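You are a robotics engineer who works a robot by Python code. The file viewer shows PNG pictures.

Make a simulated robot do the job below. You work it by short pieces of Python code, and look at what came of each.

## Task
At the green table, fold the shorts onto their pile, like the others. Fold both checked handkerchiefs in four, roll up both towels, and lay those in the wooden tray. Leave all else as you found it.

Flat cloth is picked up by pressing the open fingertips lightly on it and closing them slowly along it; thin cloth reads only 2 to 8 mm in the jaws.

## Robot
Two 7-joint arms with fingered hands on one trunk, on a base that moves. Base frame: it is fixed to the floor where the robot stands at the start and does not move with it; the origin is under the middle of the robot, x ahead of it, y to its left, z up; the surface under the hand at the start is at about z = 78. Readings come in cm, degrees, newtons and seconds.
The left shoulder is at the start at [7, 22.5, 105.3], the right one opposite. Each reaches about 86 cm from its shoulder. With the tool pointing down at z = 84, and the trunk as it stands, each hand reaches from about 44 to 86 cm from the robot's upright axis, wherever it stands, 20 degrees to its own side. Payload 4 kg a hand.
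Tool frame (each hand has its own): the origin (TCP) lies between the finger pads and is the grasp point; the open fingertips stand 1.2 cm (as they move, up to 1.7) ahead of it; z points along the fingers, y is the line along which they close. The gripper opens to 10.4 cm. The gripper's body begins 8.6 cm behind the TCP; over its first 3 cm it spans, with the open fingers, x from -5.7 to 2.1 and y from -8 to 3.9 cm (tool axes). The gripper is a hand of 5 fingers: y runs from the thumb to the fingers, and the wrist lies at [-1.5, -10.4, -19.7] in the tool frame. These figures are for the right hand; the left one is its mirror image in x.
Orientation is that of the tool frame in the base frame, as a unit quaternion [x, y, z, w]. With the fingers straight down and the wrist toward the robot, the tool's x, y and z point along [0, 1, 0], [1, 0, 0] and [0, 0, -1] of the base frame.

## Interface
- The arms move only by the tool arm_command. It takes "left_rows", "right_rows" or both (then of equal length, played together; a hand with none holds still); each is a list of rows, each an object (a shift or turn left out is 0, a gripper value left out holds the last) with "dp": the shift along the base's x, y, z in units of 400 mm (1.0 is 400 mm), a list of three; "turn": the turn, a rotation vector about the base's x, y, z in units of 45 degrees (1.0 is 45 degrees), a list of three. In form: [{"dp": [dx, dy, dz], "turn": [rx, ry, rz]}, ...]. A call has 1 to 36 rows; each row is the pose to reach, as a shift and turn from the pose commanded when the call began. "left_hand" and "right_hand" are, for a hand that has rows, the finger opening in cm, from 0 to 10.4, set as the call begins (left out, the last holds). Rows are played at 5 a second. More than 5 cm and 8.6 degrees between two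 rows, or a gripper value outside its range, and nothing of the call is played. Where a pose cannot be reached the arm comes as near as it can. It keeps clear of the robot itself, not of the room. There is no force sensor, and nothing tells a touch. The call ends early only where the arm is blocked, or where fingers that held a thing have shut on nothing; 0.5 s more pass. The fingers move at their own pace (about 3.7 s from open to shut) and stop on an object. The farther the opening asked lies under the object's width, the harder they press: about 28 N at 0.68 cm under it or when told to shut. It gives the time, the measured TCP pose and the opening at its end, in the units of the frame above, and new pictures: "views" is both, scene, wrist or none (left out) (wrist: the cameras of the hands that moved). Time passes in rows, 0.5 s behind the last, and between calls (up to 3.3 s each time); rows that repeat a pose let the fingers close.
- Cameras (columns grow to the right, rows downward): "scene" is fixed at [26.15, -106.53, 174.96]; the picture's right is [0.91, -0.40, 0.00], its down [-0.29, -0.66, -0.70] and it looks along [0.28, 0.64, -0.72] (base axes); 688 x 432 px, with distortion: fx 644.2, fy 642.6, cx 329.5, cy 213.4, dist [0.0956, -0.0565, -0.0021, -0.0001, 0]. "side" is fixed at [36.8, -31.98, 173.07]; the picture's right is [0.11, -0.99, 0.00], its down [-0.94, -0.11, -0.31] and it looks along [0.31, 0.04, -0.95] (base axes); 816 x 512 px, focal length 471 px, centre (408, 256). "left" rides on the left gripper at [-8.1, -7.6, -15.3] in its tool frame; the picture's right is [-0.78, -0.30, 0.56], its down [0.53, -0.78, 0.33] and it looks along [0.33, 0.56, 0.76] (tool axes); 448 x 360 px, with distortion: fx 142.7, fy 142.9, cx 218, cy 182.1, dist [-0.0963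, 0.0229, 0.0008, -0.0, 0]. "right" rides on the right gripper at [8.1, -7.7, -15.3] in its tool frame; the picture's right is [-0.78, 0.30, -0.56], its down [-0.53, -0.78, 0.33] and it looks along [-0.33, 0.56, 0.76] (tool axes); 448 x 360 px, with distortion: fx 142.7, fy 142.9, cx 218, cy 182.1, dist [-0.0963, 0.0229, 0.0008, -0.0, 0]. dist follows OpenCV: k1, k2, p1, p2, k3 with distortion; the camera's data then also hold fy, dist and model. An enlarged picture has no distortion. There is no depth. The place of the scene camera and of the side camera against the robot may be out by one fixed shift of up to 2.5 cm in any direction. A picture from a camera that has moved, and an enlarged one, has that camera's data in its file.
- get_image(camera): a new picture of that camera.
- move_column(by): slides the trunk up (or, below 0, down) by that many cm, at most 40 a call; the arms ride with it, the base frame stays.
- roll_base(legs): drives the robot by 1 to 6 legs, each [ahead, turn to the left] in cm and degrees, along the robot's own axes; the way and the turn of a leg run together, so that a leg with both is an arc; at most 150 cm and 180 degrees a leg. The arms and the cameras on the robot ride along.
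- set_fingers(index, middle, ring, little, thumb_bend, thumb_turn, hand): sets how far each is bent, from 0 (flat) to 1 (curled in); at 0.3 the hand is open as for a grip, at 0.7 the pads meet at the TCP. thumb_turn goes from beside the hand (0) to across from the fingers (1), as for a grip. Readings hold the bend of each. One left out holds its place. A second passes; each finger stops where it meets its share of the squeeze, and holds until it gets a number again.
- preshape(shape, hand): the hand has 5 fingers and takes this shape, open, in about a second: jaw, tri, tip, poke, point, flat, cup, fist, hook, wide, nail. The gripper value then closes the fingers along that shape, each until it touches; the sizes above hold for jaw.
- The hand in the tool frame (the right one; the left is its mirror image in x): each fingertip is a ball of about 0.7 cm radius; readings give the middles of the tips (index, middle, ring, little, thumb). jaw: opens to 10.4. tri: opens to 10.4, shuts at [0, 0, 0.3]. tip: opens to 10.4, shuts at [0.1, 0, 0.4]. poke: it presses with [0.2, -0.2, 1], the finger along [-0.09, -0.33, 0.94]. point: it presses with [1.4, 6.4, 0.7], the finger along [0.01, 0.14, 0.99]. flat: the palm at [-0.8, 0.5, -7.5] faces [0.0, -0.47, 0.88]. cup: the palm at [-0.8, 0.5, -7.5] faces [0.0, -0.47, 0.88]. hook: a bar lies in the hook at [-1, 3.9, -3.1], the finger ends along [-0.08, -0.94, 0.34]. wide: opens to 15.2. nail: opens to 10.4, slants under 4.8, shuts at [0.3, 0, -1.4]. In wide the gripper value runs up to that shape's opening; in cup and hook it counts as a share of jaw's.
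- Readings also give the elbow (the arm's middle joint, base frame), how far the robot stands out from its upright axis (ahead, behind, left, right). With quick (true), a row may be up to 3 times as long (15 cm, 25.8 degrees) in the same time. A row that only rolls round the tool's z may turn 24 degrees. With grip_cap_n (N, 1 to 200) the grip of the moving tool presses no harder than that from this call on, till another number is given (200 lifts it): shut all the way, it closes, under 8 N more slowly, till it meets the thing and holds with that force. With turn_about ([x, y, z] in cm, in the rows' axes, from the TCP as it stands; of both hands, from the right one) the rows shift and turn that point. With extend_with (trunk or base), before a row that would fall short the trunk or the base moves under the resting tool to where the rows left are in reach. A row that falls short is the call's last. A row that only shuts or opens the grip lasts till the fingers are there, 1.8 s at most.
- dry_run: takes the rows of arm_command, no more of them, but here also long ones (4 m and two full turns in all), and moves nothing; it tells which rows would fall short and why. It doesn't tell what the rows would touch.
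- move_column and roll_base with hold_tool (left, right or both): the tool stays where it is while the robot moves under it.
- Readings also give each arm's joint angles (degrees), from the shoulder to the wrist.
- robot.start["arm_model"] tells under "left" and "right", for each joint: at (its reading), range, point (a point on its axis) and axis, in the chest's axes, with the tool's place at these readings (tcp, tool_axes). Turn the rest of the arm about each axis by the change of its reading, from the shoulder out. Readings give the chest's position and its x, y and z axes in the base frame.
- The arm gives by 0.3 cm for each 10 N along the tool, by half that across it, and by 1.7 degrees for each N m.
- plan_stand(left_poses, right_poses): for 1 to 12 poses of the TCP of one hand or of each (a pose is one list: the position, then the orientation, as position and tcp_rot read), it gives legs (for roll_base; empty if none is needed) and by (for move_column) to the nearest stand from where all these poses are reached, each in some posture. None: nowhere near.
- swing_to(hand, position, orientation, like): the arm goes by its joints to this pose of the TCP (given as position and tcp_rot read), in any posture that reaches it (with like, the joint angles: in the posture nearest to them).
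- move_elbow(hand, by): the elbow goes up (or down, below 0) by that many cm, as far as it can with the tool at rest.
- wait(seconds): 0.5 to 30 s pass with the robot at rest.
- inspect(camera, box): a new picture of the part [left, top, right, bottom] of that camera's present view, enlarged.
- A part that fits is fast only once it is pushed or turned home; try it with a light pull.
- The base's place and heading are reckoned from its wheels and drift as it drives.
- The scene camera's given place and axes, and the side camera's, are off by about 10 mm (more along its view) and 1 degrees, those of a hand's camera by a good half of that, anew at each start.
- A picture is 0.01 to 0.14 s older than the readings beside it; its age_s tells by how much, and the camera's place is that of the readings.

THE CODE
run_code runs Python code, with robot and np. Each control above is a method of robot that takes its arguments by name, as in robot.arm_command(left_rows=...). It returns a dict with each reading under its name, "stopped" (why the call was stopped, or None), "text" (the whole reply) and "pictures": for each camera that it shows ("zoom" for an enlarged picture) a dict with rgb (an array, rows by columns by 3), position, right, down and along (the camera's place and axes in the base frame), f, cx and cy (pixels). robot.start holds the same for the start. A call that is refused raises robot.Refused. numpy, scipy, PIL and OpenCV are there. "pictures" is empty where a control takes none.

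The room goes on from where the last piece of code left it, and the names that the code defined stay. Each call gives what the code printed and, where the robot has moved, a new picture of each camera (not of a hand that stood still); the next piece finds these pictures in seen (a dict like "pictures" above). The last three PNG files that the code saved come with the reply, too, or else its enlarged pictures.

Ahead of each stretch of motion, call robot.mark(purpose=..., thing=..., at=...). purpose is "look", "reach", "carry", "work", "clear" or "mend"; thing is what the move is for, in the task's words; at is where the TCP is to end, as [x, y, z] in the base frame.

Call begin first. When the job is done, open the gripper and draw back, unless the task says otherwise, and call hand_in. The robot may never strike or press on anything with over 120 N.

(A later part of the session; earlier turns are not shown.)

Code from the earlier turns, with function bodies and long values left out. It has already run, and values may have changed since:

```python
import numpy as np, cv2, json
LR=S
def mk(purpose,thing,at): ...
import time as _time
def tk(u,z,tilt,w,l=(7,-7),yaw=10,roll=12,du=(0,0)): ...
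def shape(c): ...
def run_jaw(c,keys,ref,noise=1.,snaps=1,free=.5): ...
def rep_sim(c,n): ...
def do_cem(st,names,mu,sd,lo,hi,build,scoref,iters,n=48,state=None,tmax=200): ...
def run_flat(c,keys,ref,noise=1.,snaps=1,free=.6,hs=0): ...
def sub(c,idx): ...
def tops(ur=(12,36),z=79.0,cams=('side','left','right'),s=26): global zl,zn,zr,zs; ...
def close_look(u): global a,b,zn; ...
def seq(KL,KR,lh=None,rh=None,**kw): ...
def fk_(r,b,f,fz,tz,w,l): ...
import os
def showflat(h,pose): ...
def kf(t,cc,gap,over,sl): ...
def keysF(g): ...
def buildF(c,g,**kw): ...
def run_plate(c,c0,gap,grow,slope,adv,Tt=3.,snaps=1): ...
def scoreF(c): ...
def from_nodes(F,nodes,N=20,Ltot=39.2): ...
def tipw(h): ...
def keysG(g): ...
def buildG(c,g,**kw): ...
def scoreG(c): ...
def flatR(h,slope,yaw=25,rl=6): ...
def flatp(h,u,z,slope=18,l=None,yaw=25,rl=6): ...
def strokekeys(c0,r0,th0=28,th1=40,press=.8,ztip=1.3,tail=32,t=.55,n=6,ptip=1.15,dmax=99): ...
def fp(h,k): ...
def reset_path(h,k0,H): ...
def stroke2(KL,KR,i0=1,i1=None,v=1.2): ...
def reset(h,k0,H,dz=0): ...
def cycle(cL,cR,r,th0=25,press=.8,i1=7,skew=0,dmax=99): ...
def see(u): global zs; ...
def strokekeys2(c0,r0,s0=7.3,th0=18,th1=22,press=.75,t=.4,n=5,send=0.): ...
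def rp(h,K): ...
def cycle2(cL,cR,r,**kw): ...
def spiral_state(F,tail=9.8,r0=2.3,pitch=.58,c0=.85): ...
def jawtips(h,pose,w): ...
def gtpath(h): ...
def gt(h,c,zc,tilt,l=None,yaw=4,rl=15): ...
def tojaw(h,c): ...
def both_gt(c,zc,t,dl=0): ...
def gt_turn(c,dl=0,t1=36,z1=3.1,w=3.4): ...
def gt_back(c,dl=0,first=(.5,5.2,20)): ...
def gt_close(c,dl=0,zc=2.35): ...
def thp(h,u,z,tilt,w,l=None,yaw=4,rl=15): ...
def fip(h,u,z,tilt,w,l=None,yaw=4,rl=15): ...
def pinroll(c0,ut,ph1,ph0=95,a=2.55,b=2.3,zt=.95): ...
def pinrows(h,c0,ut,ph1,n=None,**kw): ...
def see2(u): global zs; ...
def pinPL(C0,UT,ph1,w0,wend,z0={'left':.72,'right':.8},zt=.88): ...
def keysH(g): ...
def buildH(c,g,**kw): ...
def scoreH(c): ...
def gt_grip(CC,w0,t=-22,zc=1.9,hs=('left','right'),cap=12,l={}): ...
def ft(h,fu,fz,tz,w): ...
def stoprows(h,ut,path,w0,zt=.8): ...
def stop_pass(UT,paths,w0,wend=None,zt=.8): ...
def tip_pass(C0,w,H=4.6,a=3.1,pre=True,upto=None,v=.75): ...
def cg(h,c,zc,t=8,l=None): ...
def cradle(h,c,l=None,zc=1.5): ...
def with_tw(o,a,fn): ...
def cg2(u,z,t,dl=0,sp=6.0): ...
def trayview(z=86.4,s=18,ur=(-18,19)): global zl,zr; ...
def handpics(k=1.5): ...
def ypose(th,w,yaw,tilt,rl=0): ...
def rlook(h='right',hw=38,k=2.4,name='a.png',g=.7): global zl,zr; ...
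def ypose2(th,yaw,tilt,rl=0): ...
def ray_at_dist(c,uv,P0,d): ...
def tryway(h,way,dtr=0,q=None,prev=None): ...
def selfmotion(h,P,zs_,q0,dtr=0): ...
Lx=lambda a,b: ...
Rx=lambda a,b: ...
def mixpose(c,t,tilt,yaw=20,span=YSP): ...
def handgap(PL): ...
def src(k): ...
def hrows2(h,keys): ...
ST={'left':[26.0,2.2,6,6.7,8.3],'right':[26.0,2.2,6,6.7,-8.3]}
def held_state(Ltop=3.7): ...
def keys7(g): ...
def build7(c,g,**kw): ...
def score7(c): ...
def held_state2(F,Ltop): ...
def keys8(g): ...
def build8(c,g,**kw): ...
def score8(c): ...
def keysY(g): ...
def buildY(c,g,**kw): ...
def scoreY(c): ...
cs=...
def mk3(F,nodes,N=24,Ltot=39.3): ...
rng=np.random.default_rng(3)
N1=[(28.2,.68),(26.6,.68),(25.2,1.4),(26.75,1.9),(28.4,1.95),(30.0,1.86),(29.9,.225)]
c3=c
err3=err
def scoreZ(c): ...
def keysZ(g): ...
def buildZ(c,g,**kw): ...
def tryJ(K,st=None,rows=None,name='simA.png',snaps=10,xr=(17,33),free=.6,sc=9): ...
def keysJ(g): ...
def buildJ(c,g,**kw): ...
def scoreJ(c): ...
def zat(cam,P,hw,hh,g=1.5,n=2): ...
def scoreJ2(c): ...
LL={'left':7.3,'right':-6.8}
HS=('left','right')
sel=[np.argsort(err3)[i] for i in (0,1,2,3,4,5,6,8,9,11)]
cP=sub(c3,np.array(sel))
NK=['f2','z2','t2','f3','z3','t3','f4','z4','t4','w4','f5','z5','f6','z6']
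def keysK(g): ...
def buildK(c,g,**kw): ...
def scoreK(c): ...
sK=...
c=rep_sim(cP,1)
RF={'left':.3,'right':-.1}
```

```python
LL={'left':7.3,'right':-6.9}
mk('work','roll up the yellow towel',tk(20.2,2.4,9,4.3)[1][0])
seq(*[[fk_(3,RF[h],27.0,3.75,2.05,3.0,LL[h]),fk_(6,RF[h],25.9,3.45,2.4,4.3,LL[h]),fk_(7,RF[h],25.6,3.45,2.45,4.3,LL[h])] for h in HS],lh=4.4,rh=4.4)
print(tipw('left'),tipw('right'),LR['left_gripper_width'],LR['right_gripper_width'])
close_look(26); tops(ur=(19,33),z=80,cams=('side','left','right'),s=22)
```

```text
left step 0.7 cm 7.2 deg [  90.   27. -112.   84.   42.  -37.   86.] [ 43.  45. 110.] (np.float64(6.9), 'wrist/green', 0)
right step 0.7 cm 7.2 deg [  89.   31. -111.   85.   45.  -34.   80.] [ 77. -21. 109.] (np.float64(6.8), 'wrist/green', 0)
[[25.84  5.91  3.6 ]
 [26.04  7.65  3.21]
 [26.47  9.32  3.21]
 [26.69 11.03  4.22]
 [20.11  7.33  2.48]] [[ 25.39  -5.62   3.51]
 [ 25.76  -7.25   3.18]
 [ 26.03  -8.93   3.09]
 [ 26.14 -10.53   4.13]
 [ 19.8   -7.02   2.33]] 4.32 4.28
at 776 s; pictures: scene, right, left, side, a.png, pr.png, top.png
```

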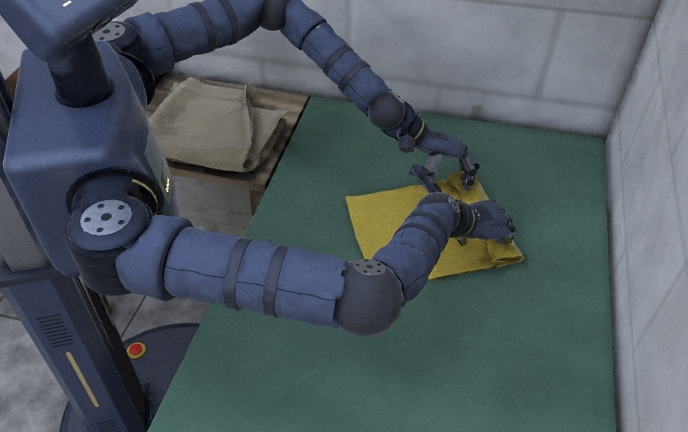

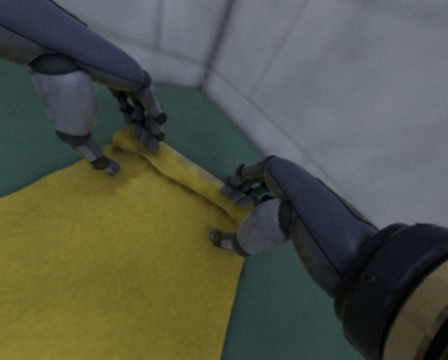

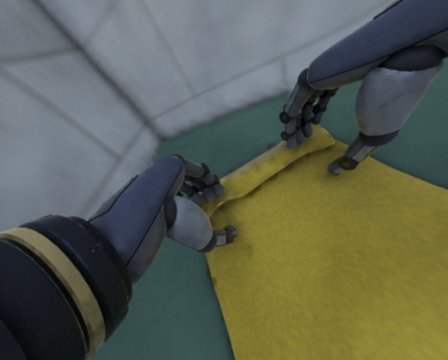

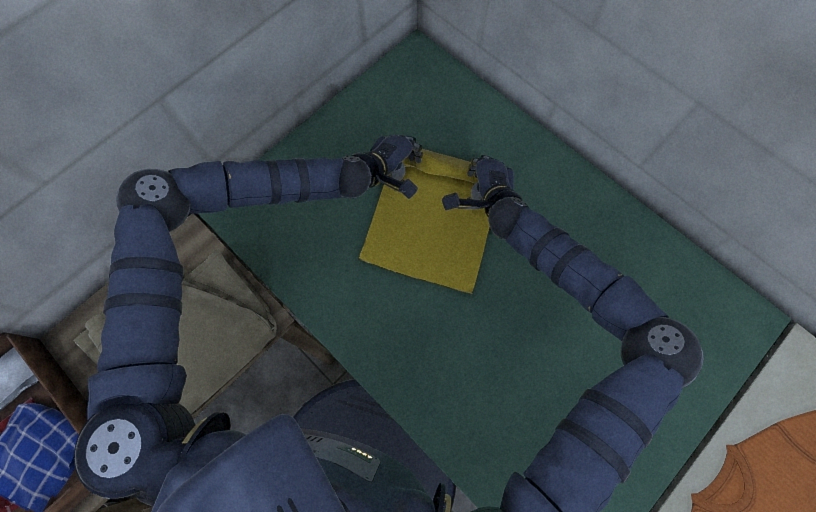

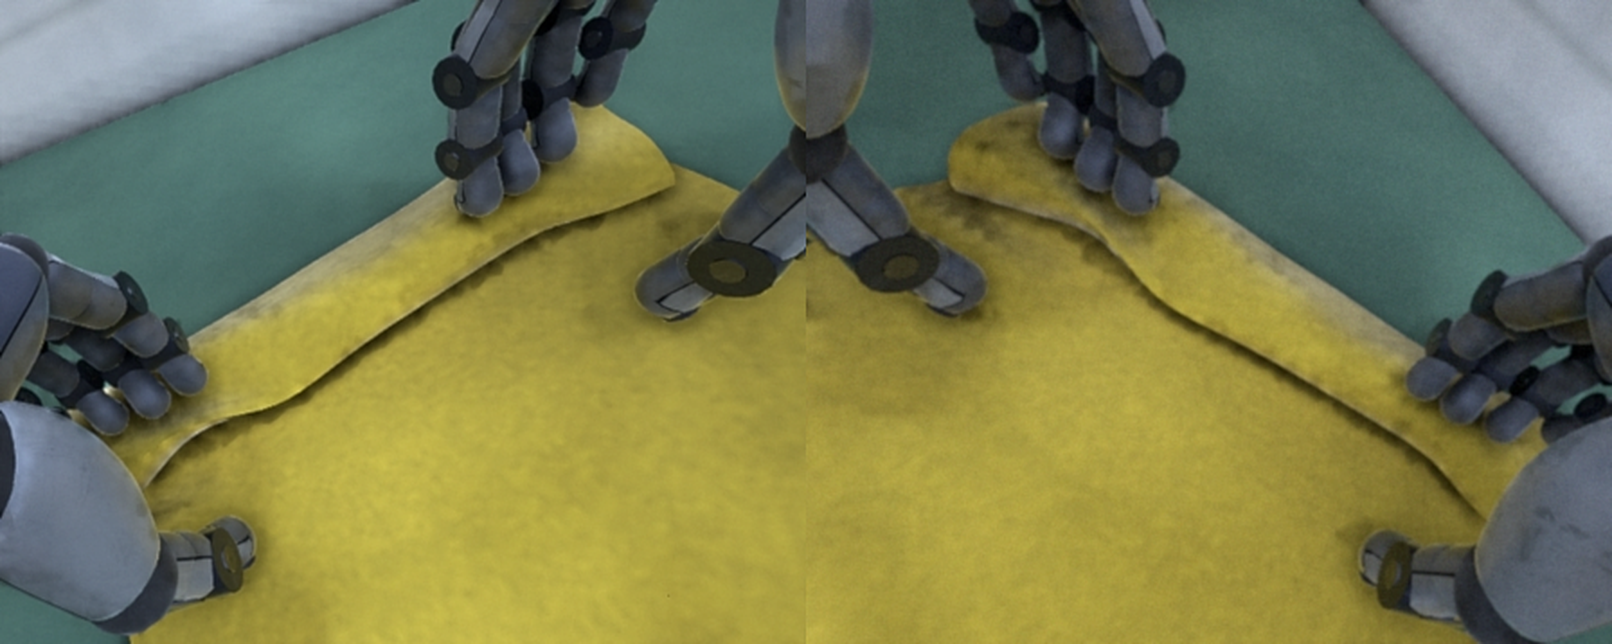

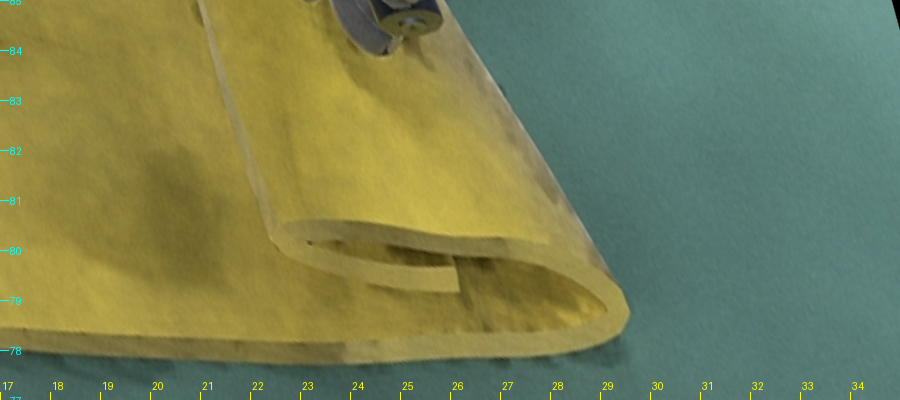

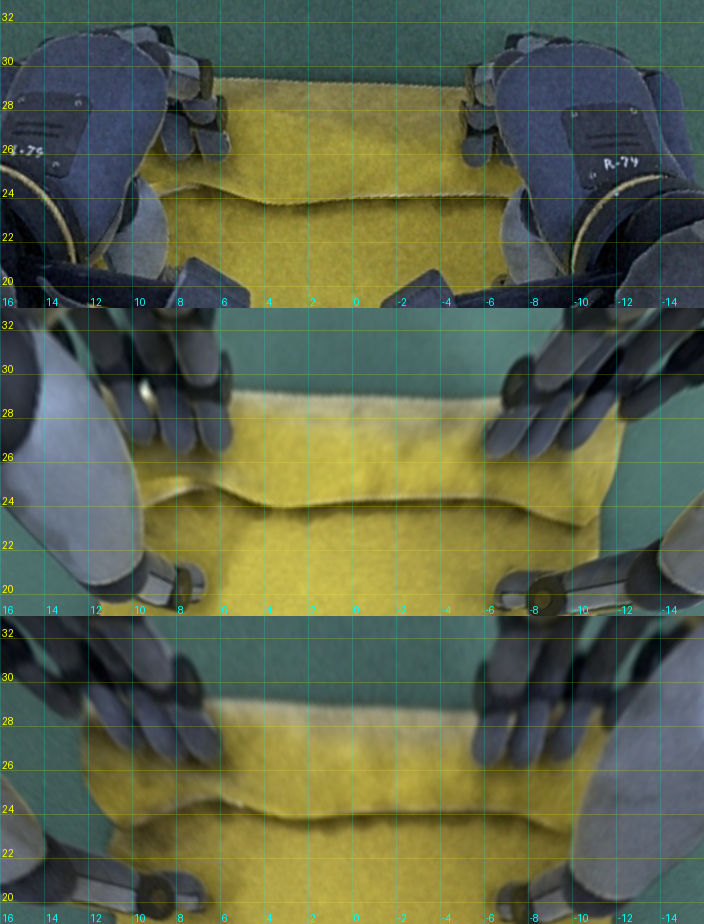

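```python
cs2=cs.replace("s.tf=np.clip(s.tf,th-s.kf,th+s.kf); M=s.kth*((1-s.pl)*th+s.pl*np.sin(th)","s.tf=np.clip(s.tf,th-s.kf,th+s.kf); y=s.yld[:,None]; s.th0=np.clip(s.th0,th-y,th+y); te=th-s.th0; M=s.kth*((1-s.pl)*te+s.pl*np.sin(te)")
exec(cs2)
def mk4(F,nodes,**kw):
    c=mk3(F,nodes,**kw); c.yld=np.array(F)[:,6].copy(); return c
def obs_all(F):
    O={}
    c=mk4(F,N1); run_flat(c,[(0,26.5,2.85,80),(.3,26.5,2.85,80)],0,noise=0,free=0); c.capold=None; c.run(.6,None,1); O['y2']=np.array(shape(c))
    c.capold=None; run_flat(c,[(0,33.7,1.7,26),(.4,32.0,1.25,26),(1.1,29.7,1.45,39)],0,noise=0,free=0); O['y3']=np.array(shape(c))
    run_flat(c,[(0,29.7,1.45,39),(.9,26.9,2.85,45),(1.1,26.9,2.85,45)],0,noise=0,free=0); c.run(.3,None,1); O['y4']=np.array(shape(c)); cy=c
    c=mk4(F,[(28.4,.68),(28.4,2.35),(29.6,3.55),(31.1,3.2),(31.6,1.7),(31.0,.225)]); c.run(1.0,None,1); O['wR']=np.array(shape(c))
    c=mk4(F,[(28.7,.68),(27.1,.68),(26.3,2.0),(27.7,2.7),(29.3,2.7),(30.2,1.6),(29.4,.225)])
    run_flat(c,[(0,32.2,1.55,28),(.6,32.2,1.55,28)],0,noise=0,free=0); O['w0']=np.array(shape(c))
    run_flat(c,[(0,32.2,1.55,28),(.6,29.6,2.1,38),(1.3,26.5,3.15,45),(1.9,23.5,3.35,40)],0,noise=0,free=0,snaps=3); O['w1']=np.array(shape(c))
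    return O,cy,c
def errs(O):
    ey=((O['y2'][2]-24.95)/.25)**2+((O['y2'][3]-30.25)/.25)**2+((O['y2'][4]-2.25)/.35)**2+((O['y3'][2]-24.0)/.4)**2+((O['y4'][2]-24.0)/.4)**2+((O['y4'][3]-29.9)/.45)**2+((O['y4'][4]-2.0)/.4)**2
    eR=((O['wR'][3]-31.75)/.4)**2+((O['wR'][4]-3.9)/.4)**2
    e1=np.where(O['w1'][0]>470,0,6)+((O['w1'][3]-26.4)/.9)**2
    return ey,eR,e1
rng=np.random.default_rng(5); n=1500; t0=_time.time()
F=np.c_[rng.uniform(1.4,2.8,n),rng.uniform(.3,1.6,n),rng.uniform(.6,1.6,n),rng.uniform(0,.6,n)**1.5,rng.uniform(.4,1.1,n),rng.choice([0,.5,1,1],n),rng.choice([9,9,1.6,1.2,.8],n)]
O,cy4,cw4=obs_all(F); ey,eR,e1=errs(O); F4=F; E4=ey+eR+e1; print(_time.time()-t0)
for b in np.argsort(E4)[:28]: print(F[b].round(2),np.round([ey[b],eR[b],e1[b]],1),O['y4'][[2,3,4],b].round(1),O['w1'][[0,2,3,4],b].round(1))
print('white climbs by friction',[(m,(O['w1'][0][(F[:,1]>m)&(F[:,1]<m+.3)]>470).mean().round(2)) for m in (.3,.6,.9,1.2)])
```

```text
59.97424864768982
[2.65 1.04 0.75 0.44 0.9  1.   0.8 ] [0.2 0.8 0.4] [24.  30.1  2. ] [575.7  21.2  25.8   2.9]
[2.79 0.85 0.68 0.45 0.56 1.   9.  ] [1.4 1.1 0.5] [23.7 30.   2. ] [550.6  21.2  25.7   3. ]
[2.74 1.55 0.62 0.33 0.59 1.   0.8 ] [5.5 1.1 0.1] [24.6 30.   2.3] [549.3  21.7  26.1   3. ]
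[2.77 1.11 0.67 0.34 0.48 0.   0.8 ] [4.9 1.  1.4] [23.5 29.1  2.1] [542.8  21.   25.3   3. ]
[2.78 1.37 0.73 0.28 0.94 0.5  0.8 ] [7.4 1.8 0.4] [24.7 30.1  2.4] [571.4  21.2  25.9   2.9]
[2.42 0.96 0.62 0.42 1.01 0.   1.2 ] [5.2 4.  0.4] [24.6 30.1  2.4] [557.8  21.3  25.9   2.9]
[2.54 0.41 0.71 0.34 0.81 0.   0.8 ] [2.5 1.2 6.3] [23.6 30.1  1.7] [418.   20.4  25.9   3.1]
[2.36 0.79 0.87 0.39 0.98 1.   9.  ] [0.4 9.6 0.7] [24.  30.1  2. ] [498.3  22.2  27.2   2.8]
[2.61 1.51 0.67 0.46 1.06 1.   1.2 ] [8.9 1.4 0.4] [24.8 30.1  2.5] [564.7  21.3  25.8   2.9]
[2.24 1.09 0.84 0.41 0.7  1.   0.8 ] [7.9 3.5 0.1] [24.7 30.1  2.4] [564.8  21.7  26.2   3. ]
[2.56 1.35 0.71 0.4  1.08 1.   9.  ] [9.7 2.8 0.3] [24.8 30.1  2.6] [552.2  21.4  25.9   2.9]
[2.5  0.96 1.3  0.34 0.92 0.5  0.8 ] [11.2  1.8  0.3] [23.7 29.   2.9] [587.7  21.2  25.9   2.9]
[2.67 1.   1.46 0.25 0.87 0.5  0.8 ] [10.4  3.1  0.3] [24.2 29.1  3. ] [578.   21.2  25.9   2.9]
[2.74 1.08 0.83 0.32 0.64 0.5  1.2 ] [9.9 3.4 0.5] [23.9 29.2  3. ] [554.2  21.1  25.8   2.9]
[2.78 1.1  1.21 0.18 0.6  0.   0.8 ] [8.9 4.7 0.4] [24.4 29.3  3. ] [569.   21.2  25.8   2.9]
[2.51 1.41 1.48 0.41 0.57 0.   0.8 ] [12.6  1.1  0.4] [23.9 28.9  3. ] [579.8  21.2  25.8   2.9]
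[2.31 0.35 0.64 0.44 0.77 1.   1.2 ] [2.2 3.6 9.1] [23.7 30.1  1.8] [362.3  22.8  28.    2.9]
[2.77 1.55 1.44 0.22 1.07 1.   0.8 ] [10.4  4.3  0.3] [24.3 29.2  3. ] [574.4  21.2  25.9   2.9]
[2.53 1.1  1.54 0.35 0.99 1.   0.8 ] [13.4  1.6  0.3] [23.9 28.8  3.1] [586.8  21.2  25.9   2.9]
[2.53 0.34 0.9  0.33 0.85 1.   9.  ] [3.6 5.5 6.2] [23.5 30.1  1.7] [380.6  21.1  26.8   2.8]
[2.45 1.46 1.46 0.29 0.83 1.   0.8 ] [10.3  5.1  0.3] [24.1 29.1  3. ] [589.5  21.2  25.9   2.8]
[2.18 1.2  0.78 0.46 0.4  0.   1.2 ] [4.7 9.5 1.6] [24.  29.3  2.5] [543.2  21.   25.3   2.9]
[2.46 0.41 0.64 0.29 0.97 0.5  0.8 ] [ 2.5  2.8 10.7] [23.7 30.1  1.7] [361.6  22.1  28.3   2.7]
[2.61 1.15 1.15 0.37 1.05 1.   1.2 ] [13.4  3.1  0.4] [23.9 28.9  3.1] [562.4  21.2  25.9   2.9]
[2.76 1.36 0.81 0.14 0.97 0.   0.8 ] [8.3 8.7 0.3] [24.6 29.5  2.8] [572.2  21.2  25.9   2.9]
[2.61 0.97 1.3  0.17 0.44 0.   0.8 ] [7.3 9.  1.3] [23.8 29.   2.7] [555.8  21.1  25.4   2.9]
[2.67 0.75 0.68 0.27 0.76 0.   1.2 ] [11.4  5.8  0.5] [23.6 29.1  3. ] [548.   21.   25.8   2.9]
[2.66 1.04 1.57 0.15 0.84 0.   0.8 ] [7.9 9.6 0.3] [24.3 29.3  2.9] [577.   21.3  25.9   2.8]
white climbs by friction [(0.3, np.float64(0.03)), (0.6, np.float64(0.36)), (0.9, np.float64(0.45)), (1.2, np.float64(0.54))]
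at 776 s; pictures: none, as the robot has not moved
```

```python
KT=[(0,31.5,2.2,2.7,7.2),(.25,31.5,1.0,1.42,7.2),(1.2,31.15,1.0,1.45,3.3),(1.6,30.35,1.0,1.48,1.55),(2.0,30.6,2.1,2.05,1.55),(2.5,29.45,3.1,1.9,1.55),(2.9,28.1,3.55,1.7,1.55),(3.3,27.1,3.5,2.05,3.0),(3.7,25.9,3.2,2.35,4.3),(4.1,25.9,3.2,2.35,4.3)]
def fit_round(F):
    O,cy,cw=obs_all(F); ey,eR,e1=errs(O); cy.capold=None; cy.log=[]; run_jaw(cy,KT,0,noise=0,free=0,snaps=8); O['y5']=np.array(shape(cy))
    e5=np.minimum(((O['y5'][2]-23.9)/.6)**2+((O['y5'][3]-29.8)/.6)**2+np.where(O['y5'][0]>420,4,0),8)
    return O,np.c_[ey,eR,e1,e5],cy
n=1500; t0=_time.time()
F=np.c_[rng.uniform(2.2,3.6,n),rng.uniform(.55,1.4,n),rng.uniform(.35,1.1,n),rng.uniform(.2,.9,n),rng.uniform(.4,1.1,n),rng.choice([0,.5,1,1],n),rng.choice([9,9,1.4,1.0,.7],n)]
O5,E5,cy5=fit_round(F); F5=F; print(_time.time()-t0); k5=np.argsort(E5.sum(1))
for b in k5[:26]: print(F[b].round(2),E5[b].round(1),O5['y5'][[0,2,3,4],b].round(1),O5['w1'][[0,2,3,4],b].round(1))
cy5.draw('simA.png',xr=(20,34),h=6,sc=11,rows=k5[:10])
```

```text
101.06642889976501
[2.98 1.17 0.52 0.44 0.76 0.5  0.7 ] [0.3 0.6 0.4 0.5] [363.2  24.2  30.1   1.9] [560.5  21.3  25.9   2.9]
[2.88 1.01 0.6  0.42 0.93 1.   0.7 ] [0.3 0.6 0.3 0.5] [362.5  24.1  30.1   1.9] [568.6  21.3  25.9   2.9]
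[2.98 1.05 0.44 0.5  0.86 0.   0.7 ] [0.5 0.6 0.2 0.5] [363.7  24.2  30.1   1.9] [554.   21.5  26.    2.9]
[2.67 0.9  0.4  0.81 0.71 1.   0.7 ] [0.4 0.7 0.  0.8] [368.6  24.3  30.1   1.9] [543.4  22.1  26.3   3. ]
[2.82 1.01 0.38 0.74 0.99 0.5  0.7 ] [0.5 0.6 0.  0.8] [367.4  24.3  30.1   1.9] [542.9  22.   26.2   3. ]
[3.25 1.27 0.38 0.45 0.72 0.   0.7 ] [0.9 0.3 0.2 0.6] [364.5  24.3  30.1   2. ] [541.5  21.7  26.    3. ]
[2.71 1.1  0.48 0.75 0.65 1.   0.7 ] [0.2 0.7 0.4 1.1] [368.8  24.4  30.1   2. ] [562.7  21.4  25.9   3. ]
[2.85 0.67 0.57 0.42 0.57 1.   0.7 ] [1.1 0.6 0.2 0.3] [363.1  24.1  30.1   1.9] [561.7  21.5  26.    2.9]
[2.89 1.19 0.58 0.62 1.01 0.5  0.7 ] [0.5 0.6 0.5 0.7] [366.7  24.3  30.1   1.9] [560.   21.2  25.8   3. ]
[3.2  1.23 0.46 0.41 0.84 0.5  0.7 ] [0.8 0.5 0.4 0.6] [363.3  24.2  30.1   1.9] [552.4  21.2  25.8   3. ]
[2.75 1.08 0.39 0.86 0.98 0.5  0.7 ] [0.6 0.6 0.1 0.9] [367.5  24.4  30.1   2. ] [554.9  21.8  26.1   3. ]
[2.79 0.56 0.41 0.8  0.96 0.5  0.7 ] [0.6 0.6 0.3 0.8] [368.5  24.3  30.1   1.9] [558.8  21.5  25.9   3. ]
[2.88 0.65 0.38 0.8  1.05 0.   0.7 ] [0.4 0.6 0.3 1. ] [369.   24.4  30.1   2. ] [557.5  21.5  25.9   3. ]
[2.99 0.78 0.4  0.62 0.77 0.5  0.7 ] [0.4 0.6 0.3 1.1] [370.2  24.4  30.2   2. ] [555.5  21.5  25.9   3. ]
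[2.61 0.88 0.66 0.56 0.95 1.   0.7 ] [0.6 0.7 0.4 0.7] [366.8  24.3  30.1   1.9] [569.7  21.3  25.9   2.9]
[2.95 0.71 0.61 0.37 1.   0.5  0.7 ] [0.8 0.7 0.4 0.6] [362.4  24.2  30.1   1.9] [562.9  21.2  25.8   2.9]
[2.56 0.76 0.65 0.55 0.67 0.   0.7 ] [0.9 0.8 0.2 0.6] [366.2  24.2  30.1   1.9] [571.6  21.5  26.    2.9]
[2.54 1.02 0.69 0.47 0.96 1.   0.7 ] [0.4 0.8 0.2 1.1] [364.   24.4  30.1   2. ] [581.4  21.6  26.    2.9]
[2.35 0.92 0.6  0.8  0.69 1.   0.7 ] [0.6 1.  0.1 0.8] [371.5  24.3  30.1   1.9] [564.   21.9  26.2   2.9]
[3.51 1.25 0.41 0.48 0.72 0.5  0.7 ] [0.6 0.2 0.5 1.2] [358.5  24.5  30.    2.3] [544.3  21.2  25.8   3.1]
[2.83 1.22 0.48 0.54 0.88 1.   9.  ] [0.9 0.8 0.5 0.3] [370.3  23.8  29.5   2.8] [556.1  21.3  25.8   3. ]
[2.67 1.1  0.51 0.58 0.82 1.   9.  ] [0.5 0.9 0.5 0.7] [364.   24.2  30.1   1.9] [556.5  21.3  25.8   3. ]
[3.39 1.05 0.41 0.46 1.   1.   0.7 ] [0.7 0.2 0.5 1.2] [366.3  24.4  30.1   2. ] [545.4  21.1  25.8   3.1]
[2.62 1.28 0.49 0.74 0.98 1.   0.7 ] [1.  0.7 0.3 0.6] [367.8  24.2  30.1   1.9] [567.2  21.5  25.9   2.9]
[3.05 0.8  0.53 0.28 0.77 0.5  0.7 ] [0.3 1.2 0.2 1.1] [361.7  24.4  30.1   2. ] [551.8  21.7  26.1   3. ]
[3.24 1.3  0.49 0.32 0.77 0.5  0.7 ] [0.8 0.6 0.3 1. ] [361.7  24.4  30.2   2. ] [555.2  21.4  25.9   3. ]
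at 776 s; pictures: simA.png
```

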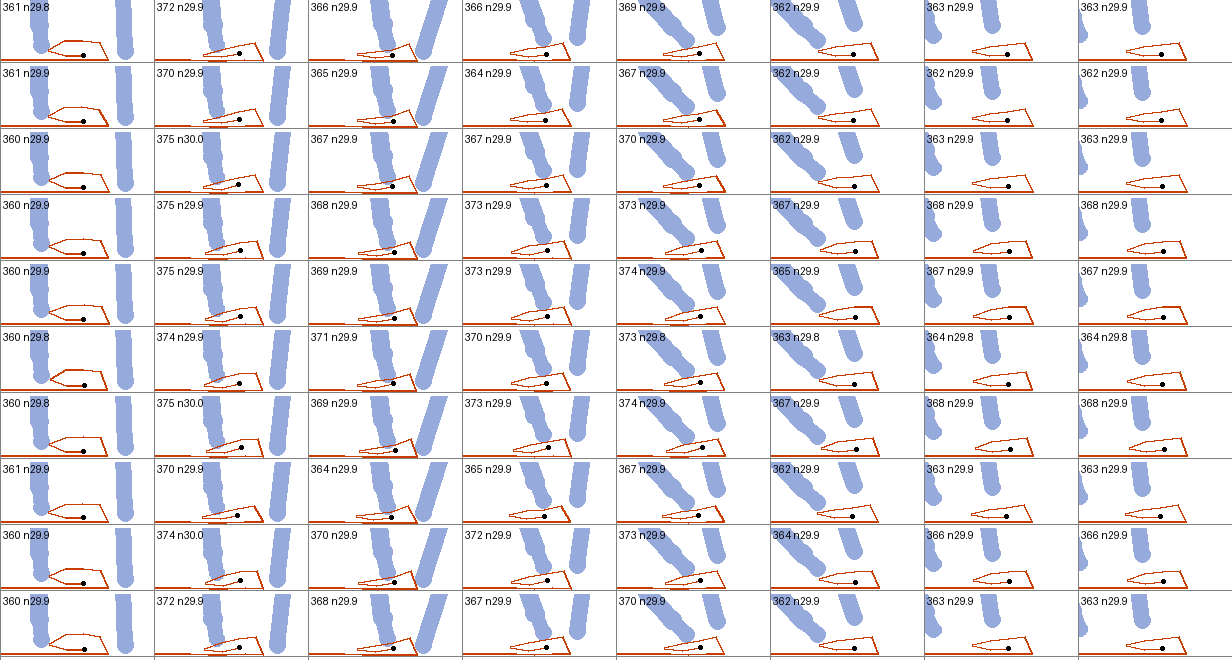

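```python
print(os.cpu_count())
Ea=E5[:,:3].sum(1); good=np.where((Ea<4.5))[0]; print(len(good),np.percentile(F5[good],[5,50,95],axis=0).round(2))
g2=good[F5[good,2]>.62]; g2=g2[np.argsort(Ea[g2])]
FE=np.vstack([F5[g2[:5]],F5[[k5[0],k5[20],k5[21]]],F4[np.argsort(E4)[[1,7]]],[[2.5,1.0,1.1,.4,.6,1,9],[2.6,.9,1.0,.45,.6,1,.8]]]); FE[:,4]=np.minimum(FE[:,4],FE[:,2]); print(FE.round(2))
NF=[(27.1,.68),(25.5,.72),(23.95,1.2),(25.4,1.95),(27.0,2.0),(28.6,1.5),(29.85,.225)]
cF=mk4(FE,NF); cF.run(.6,None,1); cF.log=[]; cF.x00=cF.x[:,0].real.copy(); print(np.round(shape(cF),1)[[2,3,4]])
def fkey(t,tu,tz,fz,w): return (t,tu+np.sqrt((w+1.5)**2-(fz-tz)**2),fz,tz,w)
for i,w in enumerate((3.0,3.8)):
    K=[fkey(0,22.4,1.25,3.6,w),fkey(.8,25.6,1.25,3.9,w),fkey(1.2,26.6,1.25,3.2,w),fkey(1.7,26.4,1.25,1.1,w),fkey(2.1,25.6,1.3,1.3,w),fkey(2.6,24.2,1.7,2.4,w),fkey(3.1,22.4,2.0,3.5,w),fkey(3.9,18.4,2.2,3.6,w)]
    tryJ(K,st=cF,rows=[0,1,5,6,8,10],name='sim%s.png'%'AB'[i],xr=(19,34),snaps=12,sc=8)
```

```text
2
179 [[2.29 0.61 0.38 0.36 0.49 0.   0.7 ]
 [2.79 0.93 0.52 0.63 0.82 1.   1.  ]
 [3.37 1.29 0.79 0.86 1.05 1.   9.  ]]
[[2.54 1.02 0.69 0.47 0.69 1.   0.7 ]
 [2.67 0.99 0.73 0.32 0.61 0.5  0.7 ]
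 [2.61 0.88 0.66 0.56 0.66 1.   0.7 ]
 [2.74 0.96 0.65 0.58 0.65 0.   0.7 ]
 [2.52 1.13 0.78 0.39 0.55 0.   0.7 ]
 [2.98 1.17 0.52 0.44 0.52 0.5  0.7 ]
 [2.83 1.22 0.48 0.54 0.48 1.   9.  ]
 [2.67 1.1  0.51 0.58 0.51 1.   9.  ]
 [2.79 0.85 0.68 0.45 0.56 1.   9.  ]
 [2.36 0.79 0.87 0.39 0.87 1.   9.  ]
 [2.5  1.   1.1  0.4  0.6  1.   9.  ]
 [2.6  0.9  1.   0.45 0.6  1.   0.8 ]]
[[23.8 23.8 23.8 23.8 23.8 23.8 23.8 23.8 23.8 23.8 23.8 23.8]
 [30.1 30.1 30.1 30.1 30.1 30.1 30.1 30.1 30.1 30.1 30.1 30.1]
 [ 2.   2.1  2.1  2.1  2.   2.1  2.1  2.1  2.1  2.   2.1  2.1]]
[[419.3 407.1 411.9 445.2 501.4 362.8 528.  535.1 358.9 360.7 360.5 505.7]
 [  1.7   2.4   1.6   0.3   1.7   0.8   2.6   2.4   0.8   0.7   1.    1.8]
 [ 24.9  24.5  24.8  22.9  22.1  24.9  21.2  21.3  26.3  26.5  26.   22.1]
 [ 28.7  28.6  28.6  26.6  26.2  30.   25.2  25.4  31.5  31.6  31.3  26.3]
 [  4.    3.5   4.    4.2   3.9   2.9   3.4   3.3   1.8   1.5   1.5   3.8]]
[[364.6 375.8 365.2 394.6 367.1 362.9 247.2 310.6 358.9 360.7 360.5 361.2]
 [ 25.6  25.1  25.4  24.9  25.2  24.9  26.9  26.2  26.3  26.5  26.   25.8]
 [ 29.9  29.8  29.8  29.2  29.6  30.   31.5  30.   31.5  31.6  31.3  29.7]
 [  3.5   3.    3.5   3.4   3.4   2.9   3.5   4.    1.8   1.5   1.5   3.6]] [ 0.   0.1  0.1  0.3  0.3 -0.1  1.3  1.1 -0.   0.   0.   0.2]
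[[526.4 454.2 513.7 421.9 519.8 361.4 336.7 361.5 316.  361.8 554.4 511.6]
 [  1.6   2.1   1.9   0.3   1.4   0.6  25.1   6.9  30.3   1.1   2.9   2.7]
 [ 22.7  24.2  22.6  24.9  22.6  25.4  18.9  18.9  18.6  25.6  22.   22.8]
 [ 26.7  27.9  26.7  28.9  26.9  31.2  26.7  26.7  26.7  29.9  26.3  27. ]
 [  3.4   3.6   3.5   3.8   3.8   2.4   4.1   3.4   4.6   2.8   3.1   3.5]]
[[529.6 364.  402.9 367.1 365.3 361.4 317.2 357.  313.4 361.9 295.2 365.5]
 [ 22.6  25.9  25.7  25.4  25.9  25.4  19.7  19.   18.9  25.6  28.3  26.3]
 [ 26.7  30.3  29.6  30.1  30.3  31.2  27.2  26.7  26.8  29.9  32.3  30.2]
 [  3.4   3.4   3.8   3.1   3.4   2.4   4.6   3.6   4.5   2.8   3.7   3.7]] [ 0.  -0.3  0.  -0.  -0.4 -1.2 -0.1 -0.1  0.   0.  -0.  -0.3]
at 776 s; pictures: simA.png, simB.png
```

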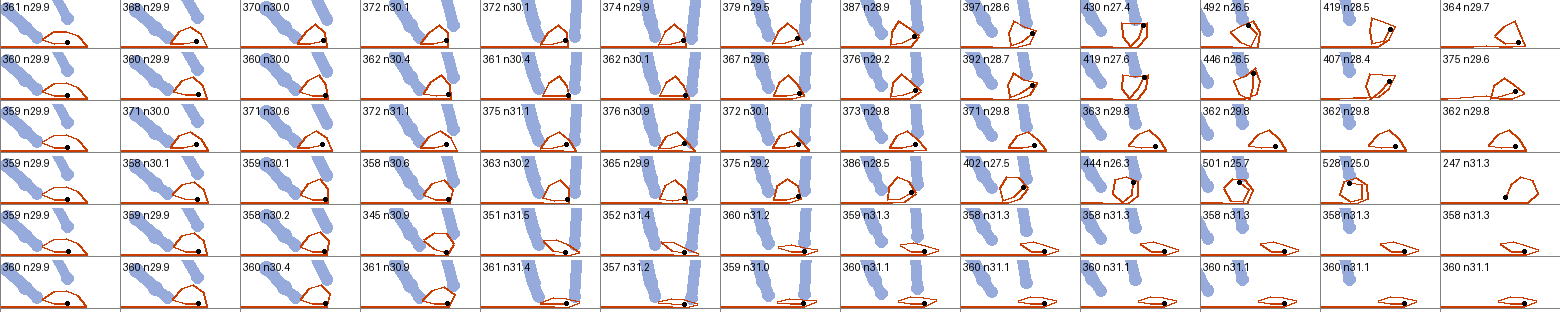

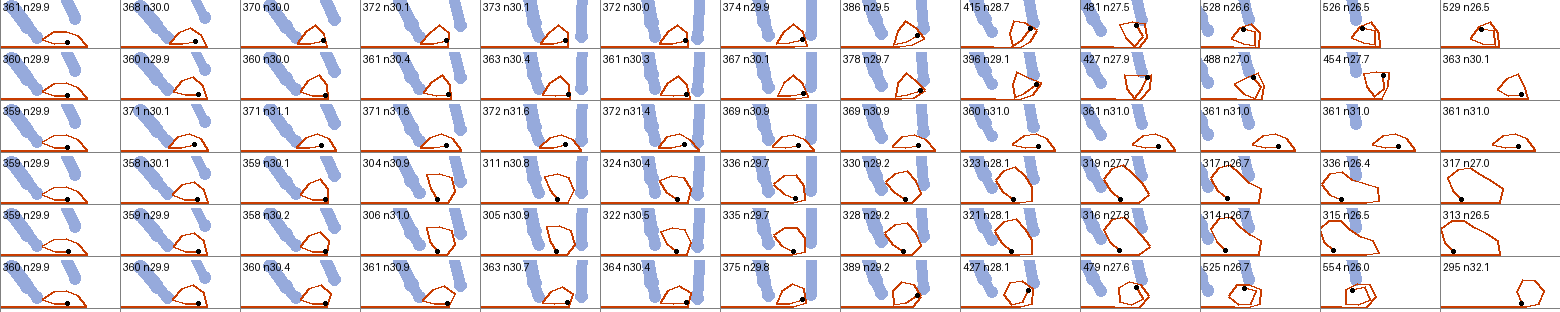

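```python
NG=['w','a1','h1','a2','h2','a3','h3','t3','a4','h4','t4','a5','h5','t5','a6','h6']
def keysG2(g,lag=0):
    w=g['w']; K=[fkey(0,22.4,1.25,g['h1'],w),fkey(.8,g['a1'],1.25,g['h1'],w),fkey(1.3,g['a2'],1.25,g['h2'],w),fkey(1.7,g['a3'],g['t3'],g['h3'],w),fkey(2.1,g['a4'],g['t4'],g['h4'],w),fkey(2.5,g['a5'],g['t5'],g['h5'],w),fkey(3.0,g['a6'],2.2,g['h6'],w)]
    return [k[:4]+(k[4]+lag,) for k in K]
def buildG2(c,g,**kw):
    nz=kw.pop('noise',.8); c.capold=None; run_jaw(c,keysG2(g,rng.choice([0,0,.5,1.0],c.nb)*(nz>0)),0,noise=nz,free=0,**kw)
def scoreG2(c):
    tn,neg,a,b,h,s0=shape(c); W=b-a
    return np.clip((tn-360)/180,-1,1.15)+.1*np.minimum(c.x[:,-1].imag,2)+.15*np.minimum(h,3.3)-.5-.15*np.maximum(0,W-4.5)-.004*np.maximum(0,neg-30)-.1*np.maximum(0,np.abs(c.x00-c.x[:,0].real)-.3)
sG2=do_cem(cF,NG,[3.6,25.6,3.6,25.8,1.0,24.6,1.5,1.35,23.0,2.6,1.7,21.2,3.3,2.0,18.6,3.5],[.4,.5,.35,.5,.15,.5,.35,.1,.6,.4,.2,.6,.35,.15,.7,.3],[2.8,24,2.2,24,.9,22,.9,1.25,20,1,1.4,17,1.5,1.85,14,2],[4.4,27.5,4.1,28,2.5,27,3.5,2.2,26,4.4,2.8,25,4.8,3,23,4.6],buildG2,scoreG2,18,n=44,tmax=250)
gG=dict(zip(NG,sG2['mu'])); print(np.round(keysG2(gG),2)); tryJ(keysG2(gG),st=cF,xr=(19,34),snaps=11,sc=8);
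```

```text
cand 0.38 best 0.50 elite 0.39 all 0.14 | cand 0.26 best 0.63 elite 0.48 all 0.22 | cand 0.38 best 0.72 elite 0.56 all 0.31 | cand 0.39 best 0.72 elite 0.58 all 0.35 | cand 0.33 best 0.68 elite 0.60 all 0.37 | cand 0.73 best 0.73 elite 0.64 all 0.38 | cand 0.47 best 0.82 elite 0.62 all 0.39 | cand 0.76 best 0.80 elite 0.65 all 0.43 | cand 0.75 best 0.75 elite 0.66 all 0.50 | cand 0.66 best 0.77 elite 0.67 all 0.50 | cand 0.60 best 0.91 elite 0.73 all 0.53 | cand 0.65 best 0.98 elite 0.75 all 0.54 | cand 0.68 best 0.90 elite 0.76 all 0.52 | cand 0.73 best 0.88 elite 0.71 all 0.55 | cand 0.55 best 0.90 elite 0.81 all 0.64 | cand 0.86 best 0.88 elite 0.82 all 0.62 | cand 1.05 best 1.05 elite 0.86 all 0.65 | cand 0.44 best 0.94 elite 0.85 all 0.65 | 
{'w': 4.16, 'a1': 26.04, 'h1': 3.91, 'a2': 27.3, 'h2': 1.1, 'a3': 24.56, 'h3': 1.1, 't3': 1.38, 'a4': 22.79, 'h4': 2.93, 't4': 1.63, 'a5': 21.09, 'h5': 3.6, 't5': 2.08, 'a6': 18.13, 'h6': 3.29}
[[ 0.   27.4   3.91  1.25  4.16]
 [ 0.8  31.04  3.91  1.25  4.16]
 [ 1.3  32.96  1.1   1.25  4.16]
 [ 1.7  30.22  1.1   1.38  4.16]
 [ 2.1  28.3   2.93  1.63  4.16]
 [ 2.5  26.55  3.6   2.08  4.16]
 [ 3.   23.69  3.29  2.2   4.16]]
[[562.1 550.2 532.  532.6 555.5 362.  371.5 540.  540.9 518.3 550.4 546.4]
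 [  2.6   2.5   1.7   4.4   2.6   0.6   2.2   2.9   4.2   2.2   3.3   2.5]
 [ 21.7  21.9  21.3  21.3  21.4  24.2  24.8  21.7  21.5  22.1  21.5  21.8]
 [ 26.1  26.2  25.9  25.8  25.7  30.   29.1  25.9  26.2  27.   26.2  26.2]
 [  3.1   3.    3.1   3.3   3.3   2.3   3.4   3.    3.    2.9   2.9   3. ]]
[[543.  543.8 521.8 521.4 543.4 362.  374.1 264.1 277.7 473.3 377.5 536.9]
 [ 22.3  22.   21.9  21.8  21.9  24.2  24.7  28.3  27.2  23.2  25.5  21.9]
 [ 26.6  26.3  26.2  26.1  26.1  30.   29.1  32.2  31.6  27.8  29.4  26.3]
 [  3.1   3.2   3.3   3.4   3.4   2.3   3.3   3.6   3.7   3.4   4.2   3.3]] [ 0.1  0.4  0.4  0.4  0.6 -0.1  0.6  0.6  0.2  0.   0.   0.4]
at 776 s; pictures: simA.png
```

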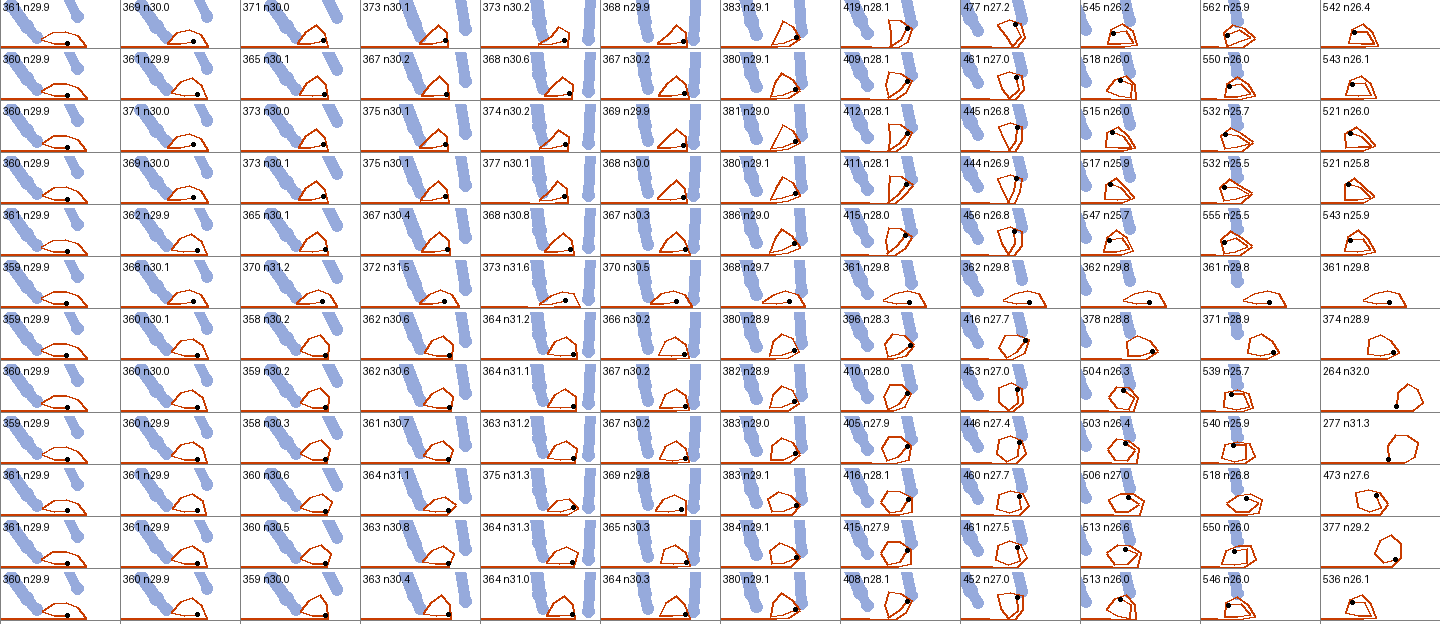

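```python
def tkey(r,tu,tz,fz,l,w=4.3): return (r,tu,tz,np.degrees(np.arcsin((fz-tz)/(w+1.5))),w,l)
DZ={'left':0,'right':.1}; SG={'left':1,'right':-1}; RF={'left':.25,'right':-.1}
mk('work','roll up the yellow towel',tk(26.7,1.3,0,4.3)[1][0])
seq(*[[tkey(4,21.8+RF[h],1.42+DZ[h],4.0,8.1*SG[h]),tkey(6,23.2+RF[h],1.3+DZ[h],4.1,8.2*SG[h]),tkey(10,25.9+RF[h],1.3+DZ[h],4.1,8.2*SG[h]),tkey(15,26.8+RF[h],1.3+DZ[h],1.35+DZ[h],8.2*SG[h])] for h in HS])
print(tipw('left'),tipw('right'),LR['left_gripper_width'],LR['right_gripper_width'])
close_look(28); tops(ur=(21,35),z=79.6,cams=('side','left','right'),s=22)
```

```text
left step 0.8 cm 5.7 deg [  93.   11. -127.   50.  105.  -25.   37.] [ 49.  38. 111.] (np.float64(8.3), 'elbow/wallL', 3)
right step 0.8 cm 5.4 deg [  92.   14. -125.   51.  109.  -26.   28.] [ 75. -12. 111.] (np.float64(9.9), 'wrist/green', 9)
[[32.85  6.62  1.53]
 [33.05  8.36  1.14]
 [33.53 10.01  1.11]
 [33.97 11.69  2.1 ]
 [27.07  8.24  1.36]] [[ 32.33  -6.67   1.56]
 [ 32.7   -8.3    1.22]
 [ 33.02  -9.97   1.13]
 [ 33.35 -11.53   2.19]
 [ 26.68  -8.29   1.33]] 4.32 4.32
at 780 s; pictures: scene, right, left, side, a.png, pr.png, top.png
```

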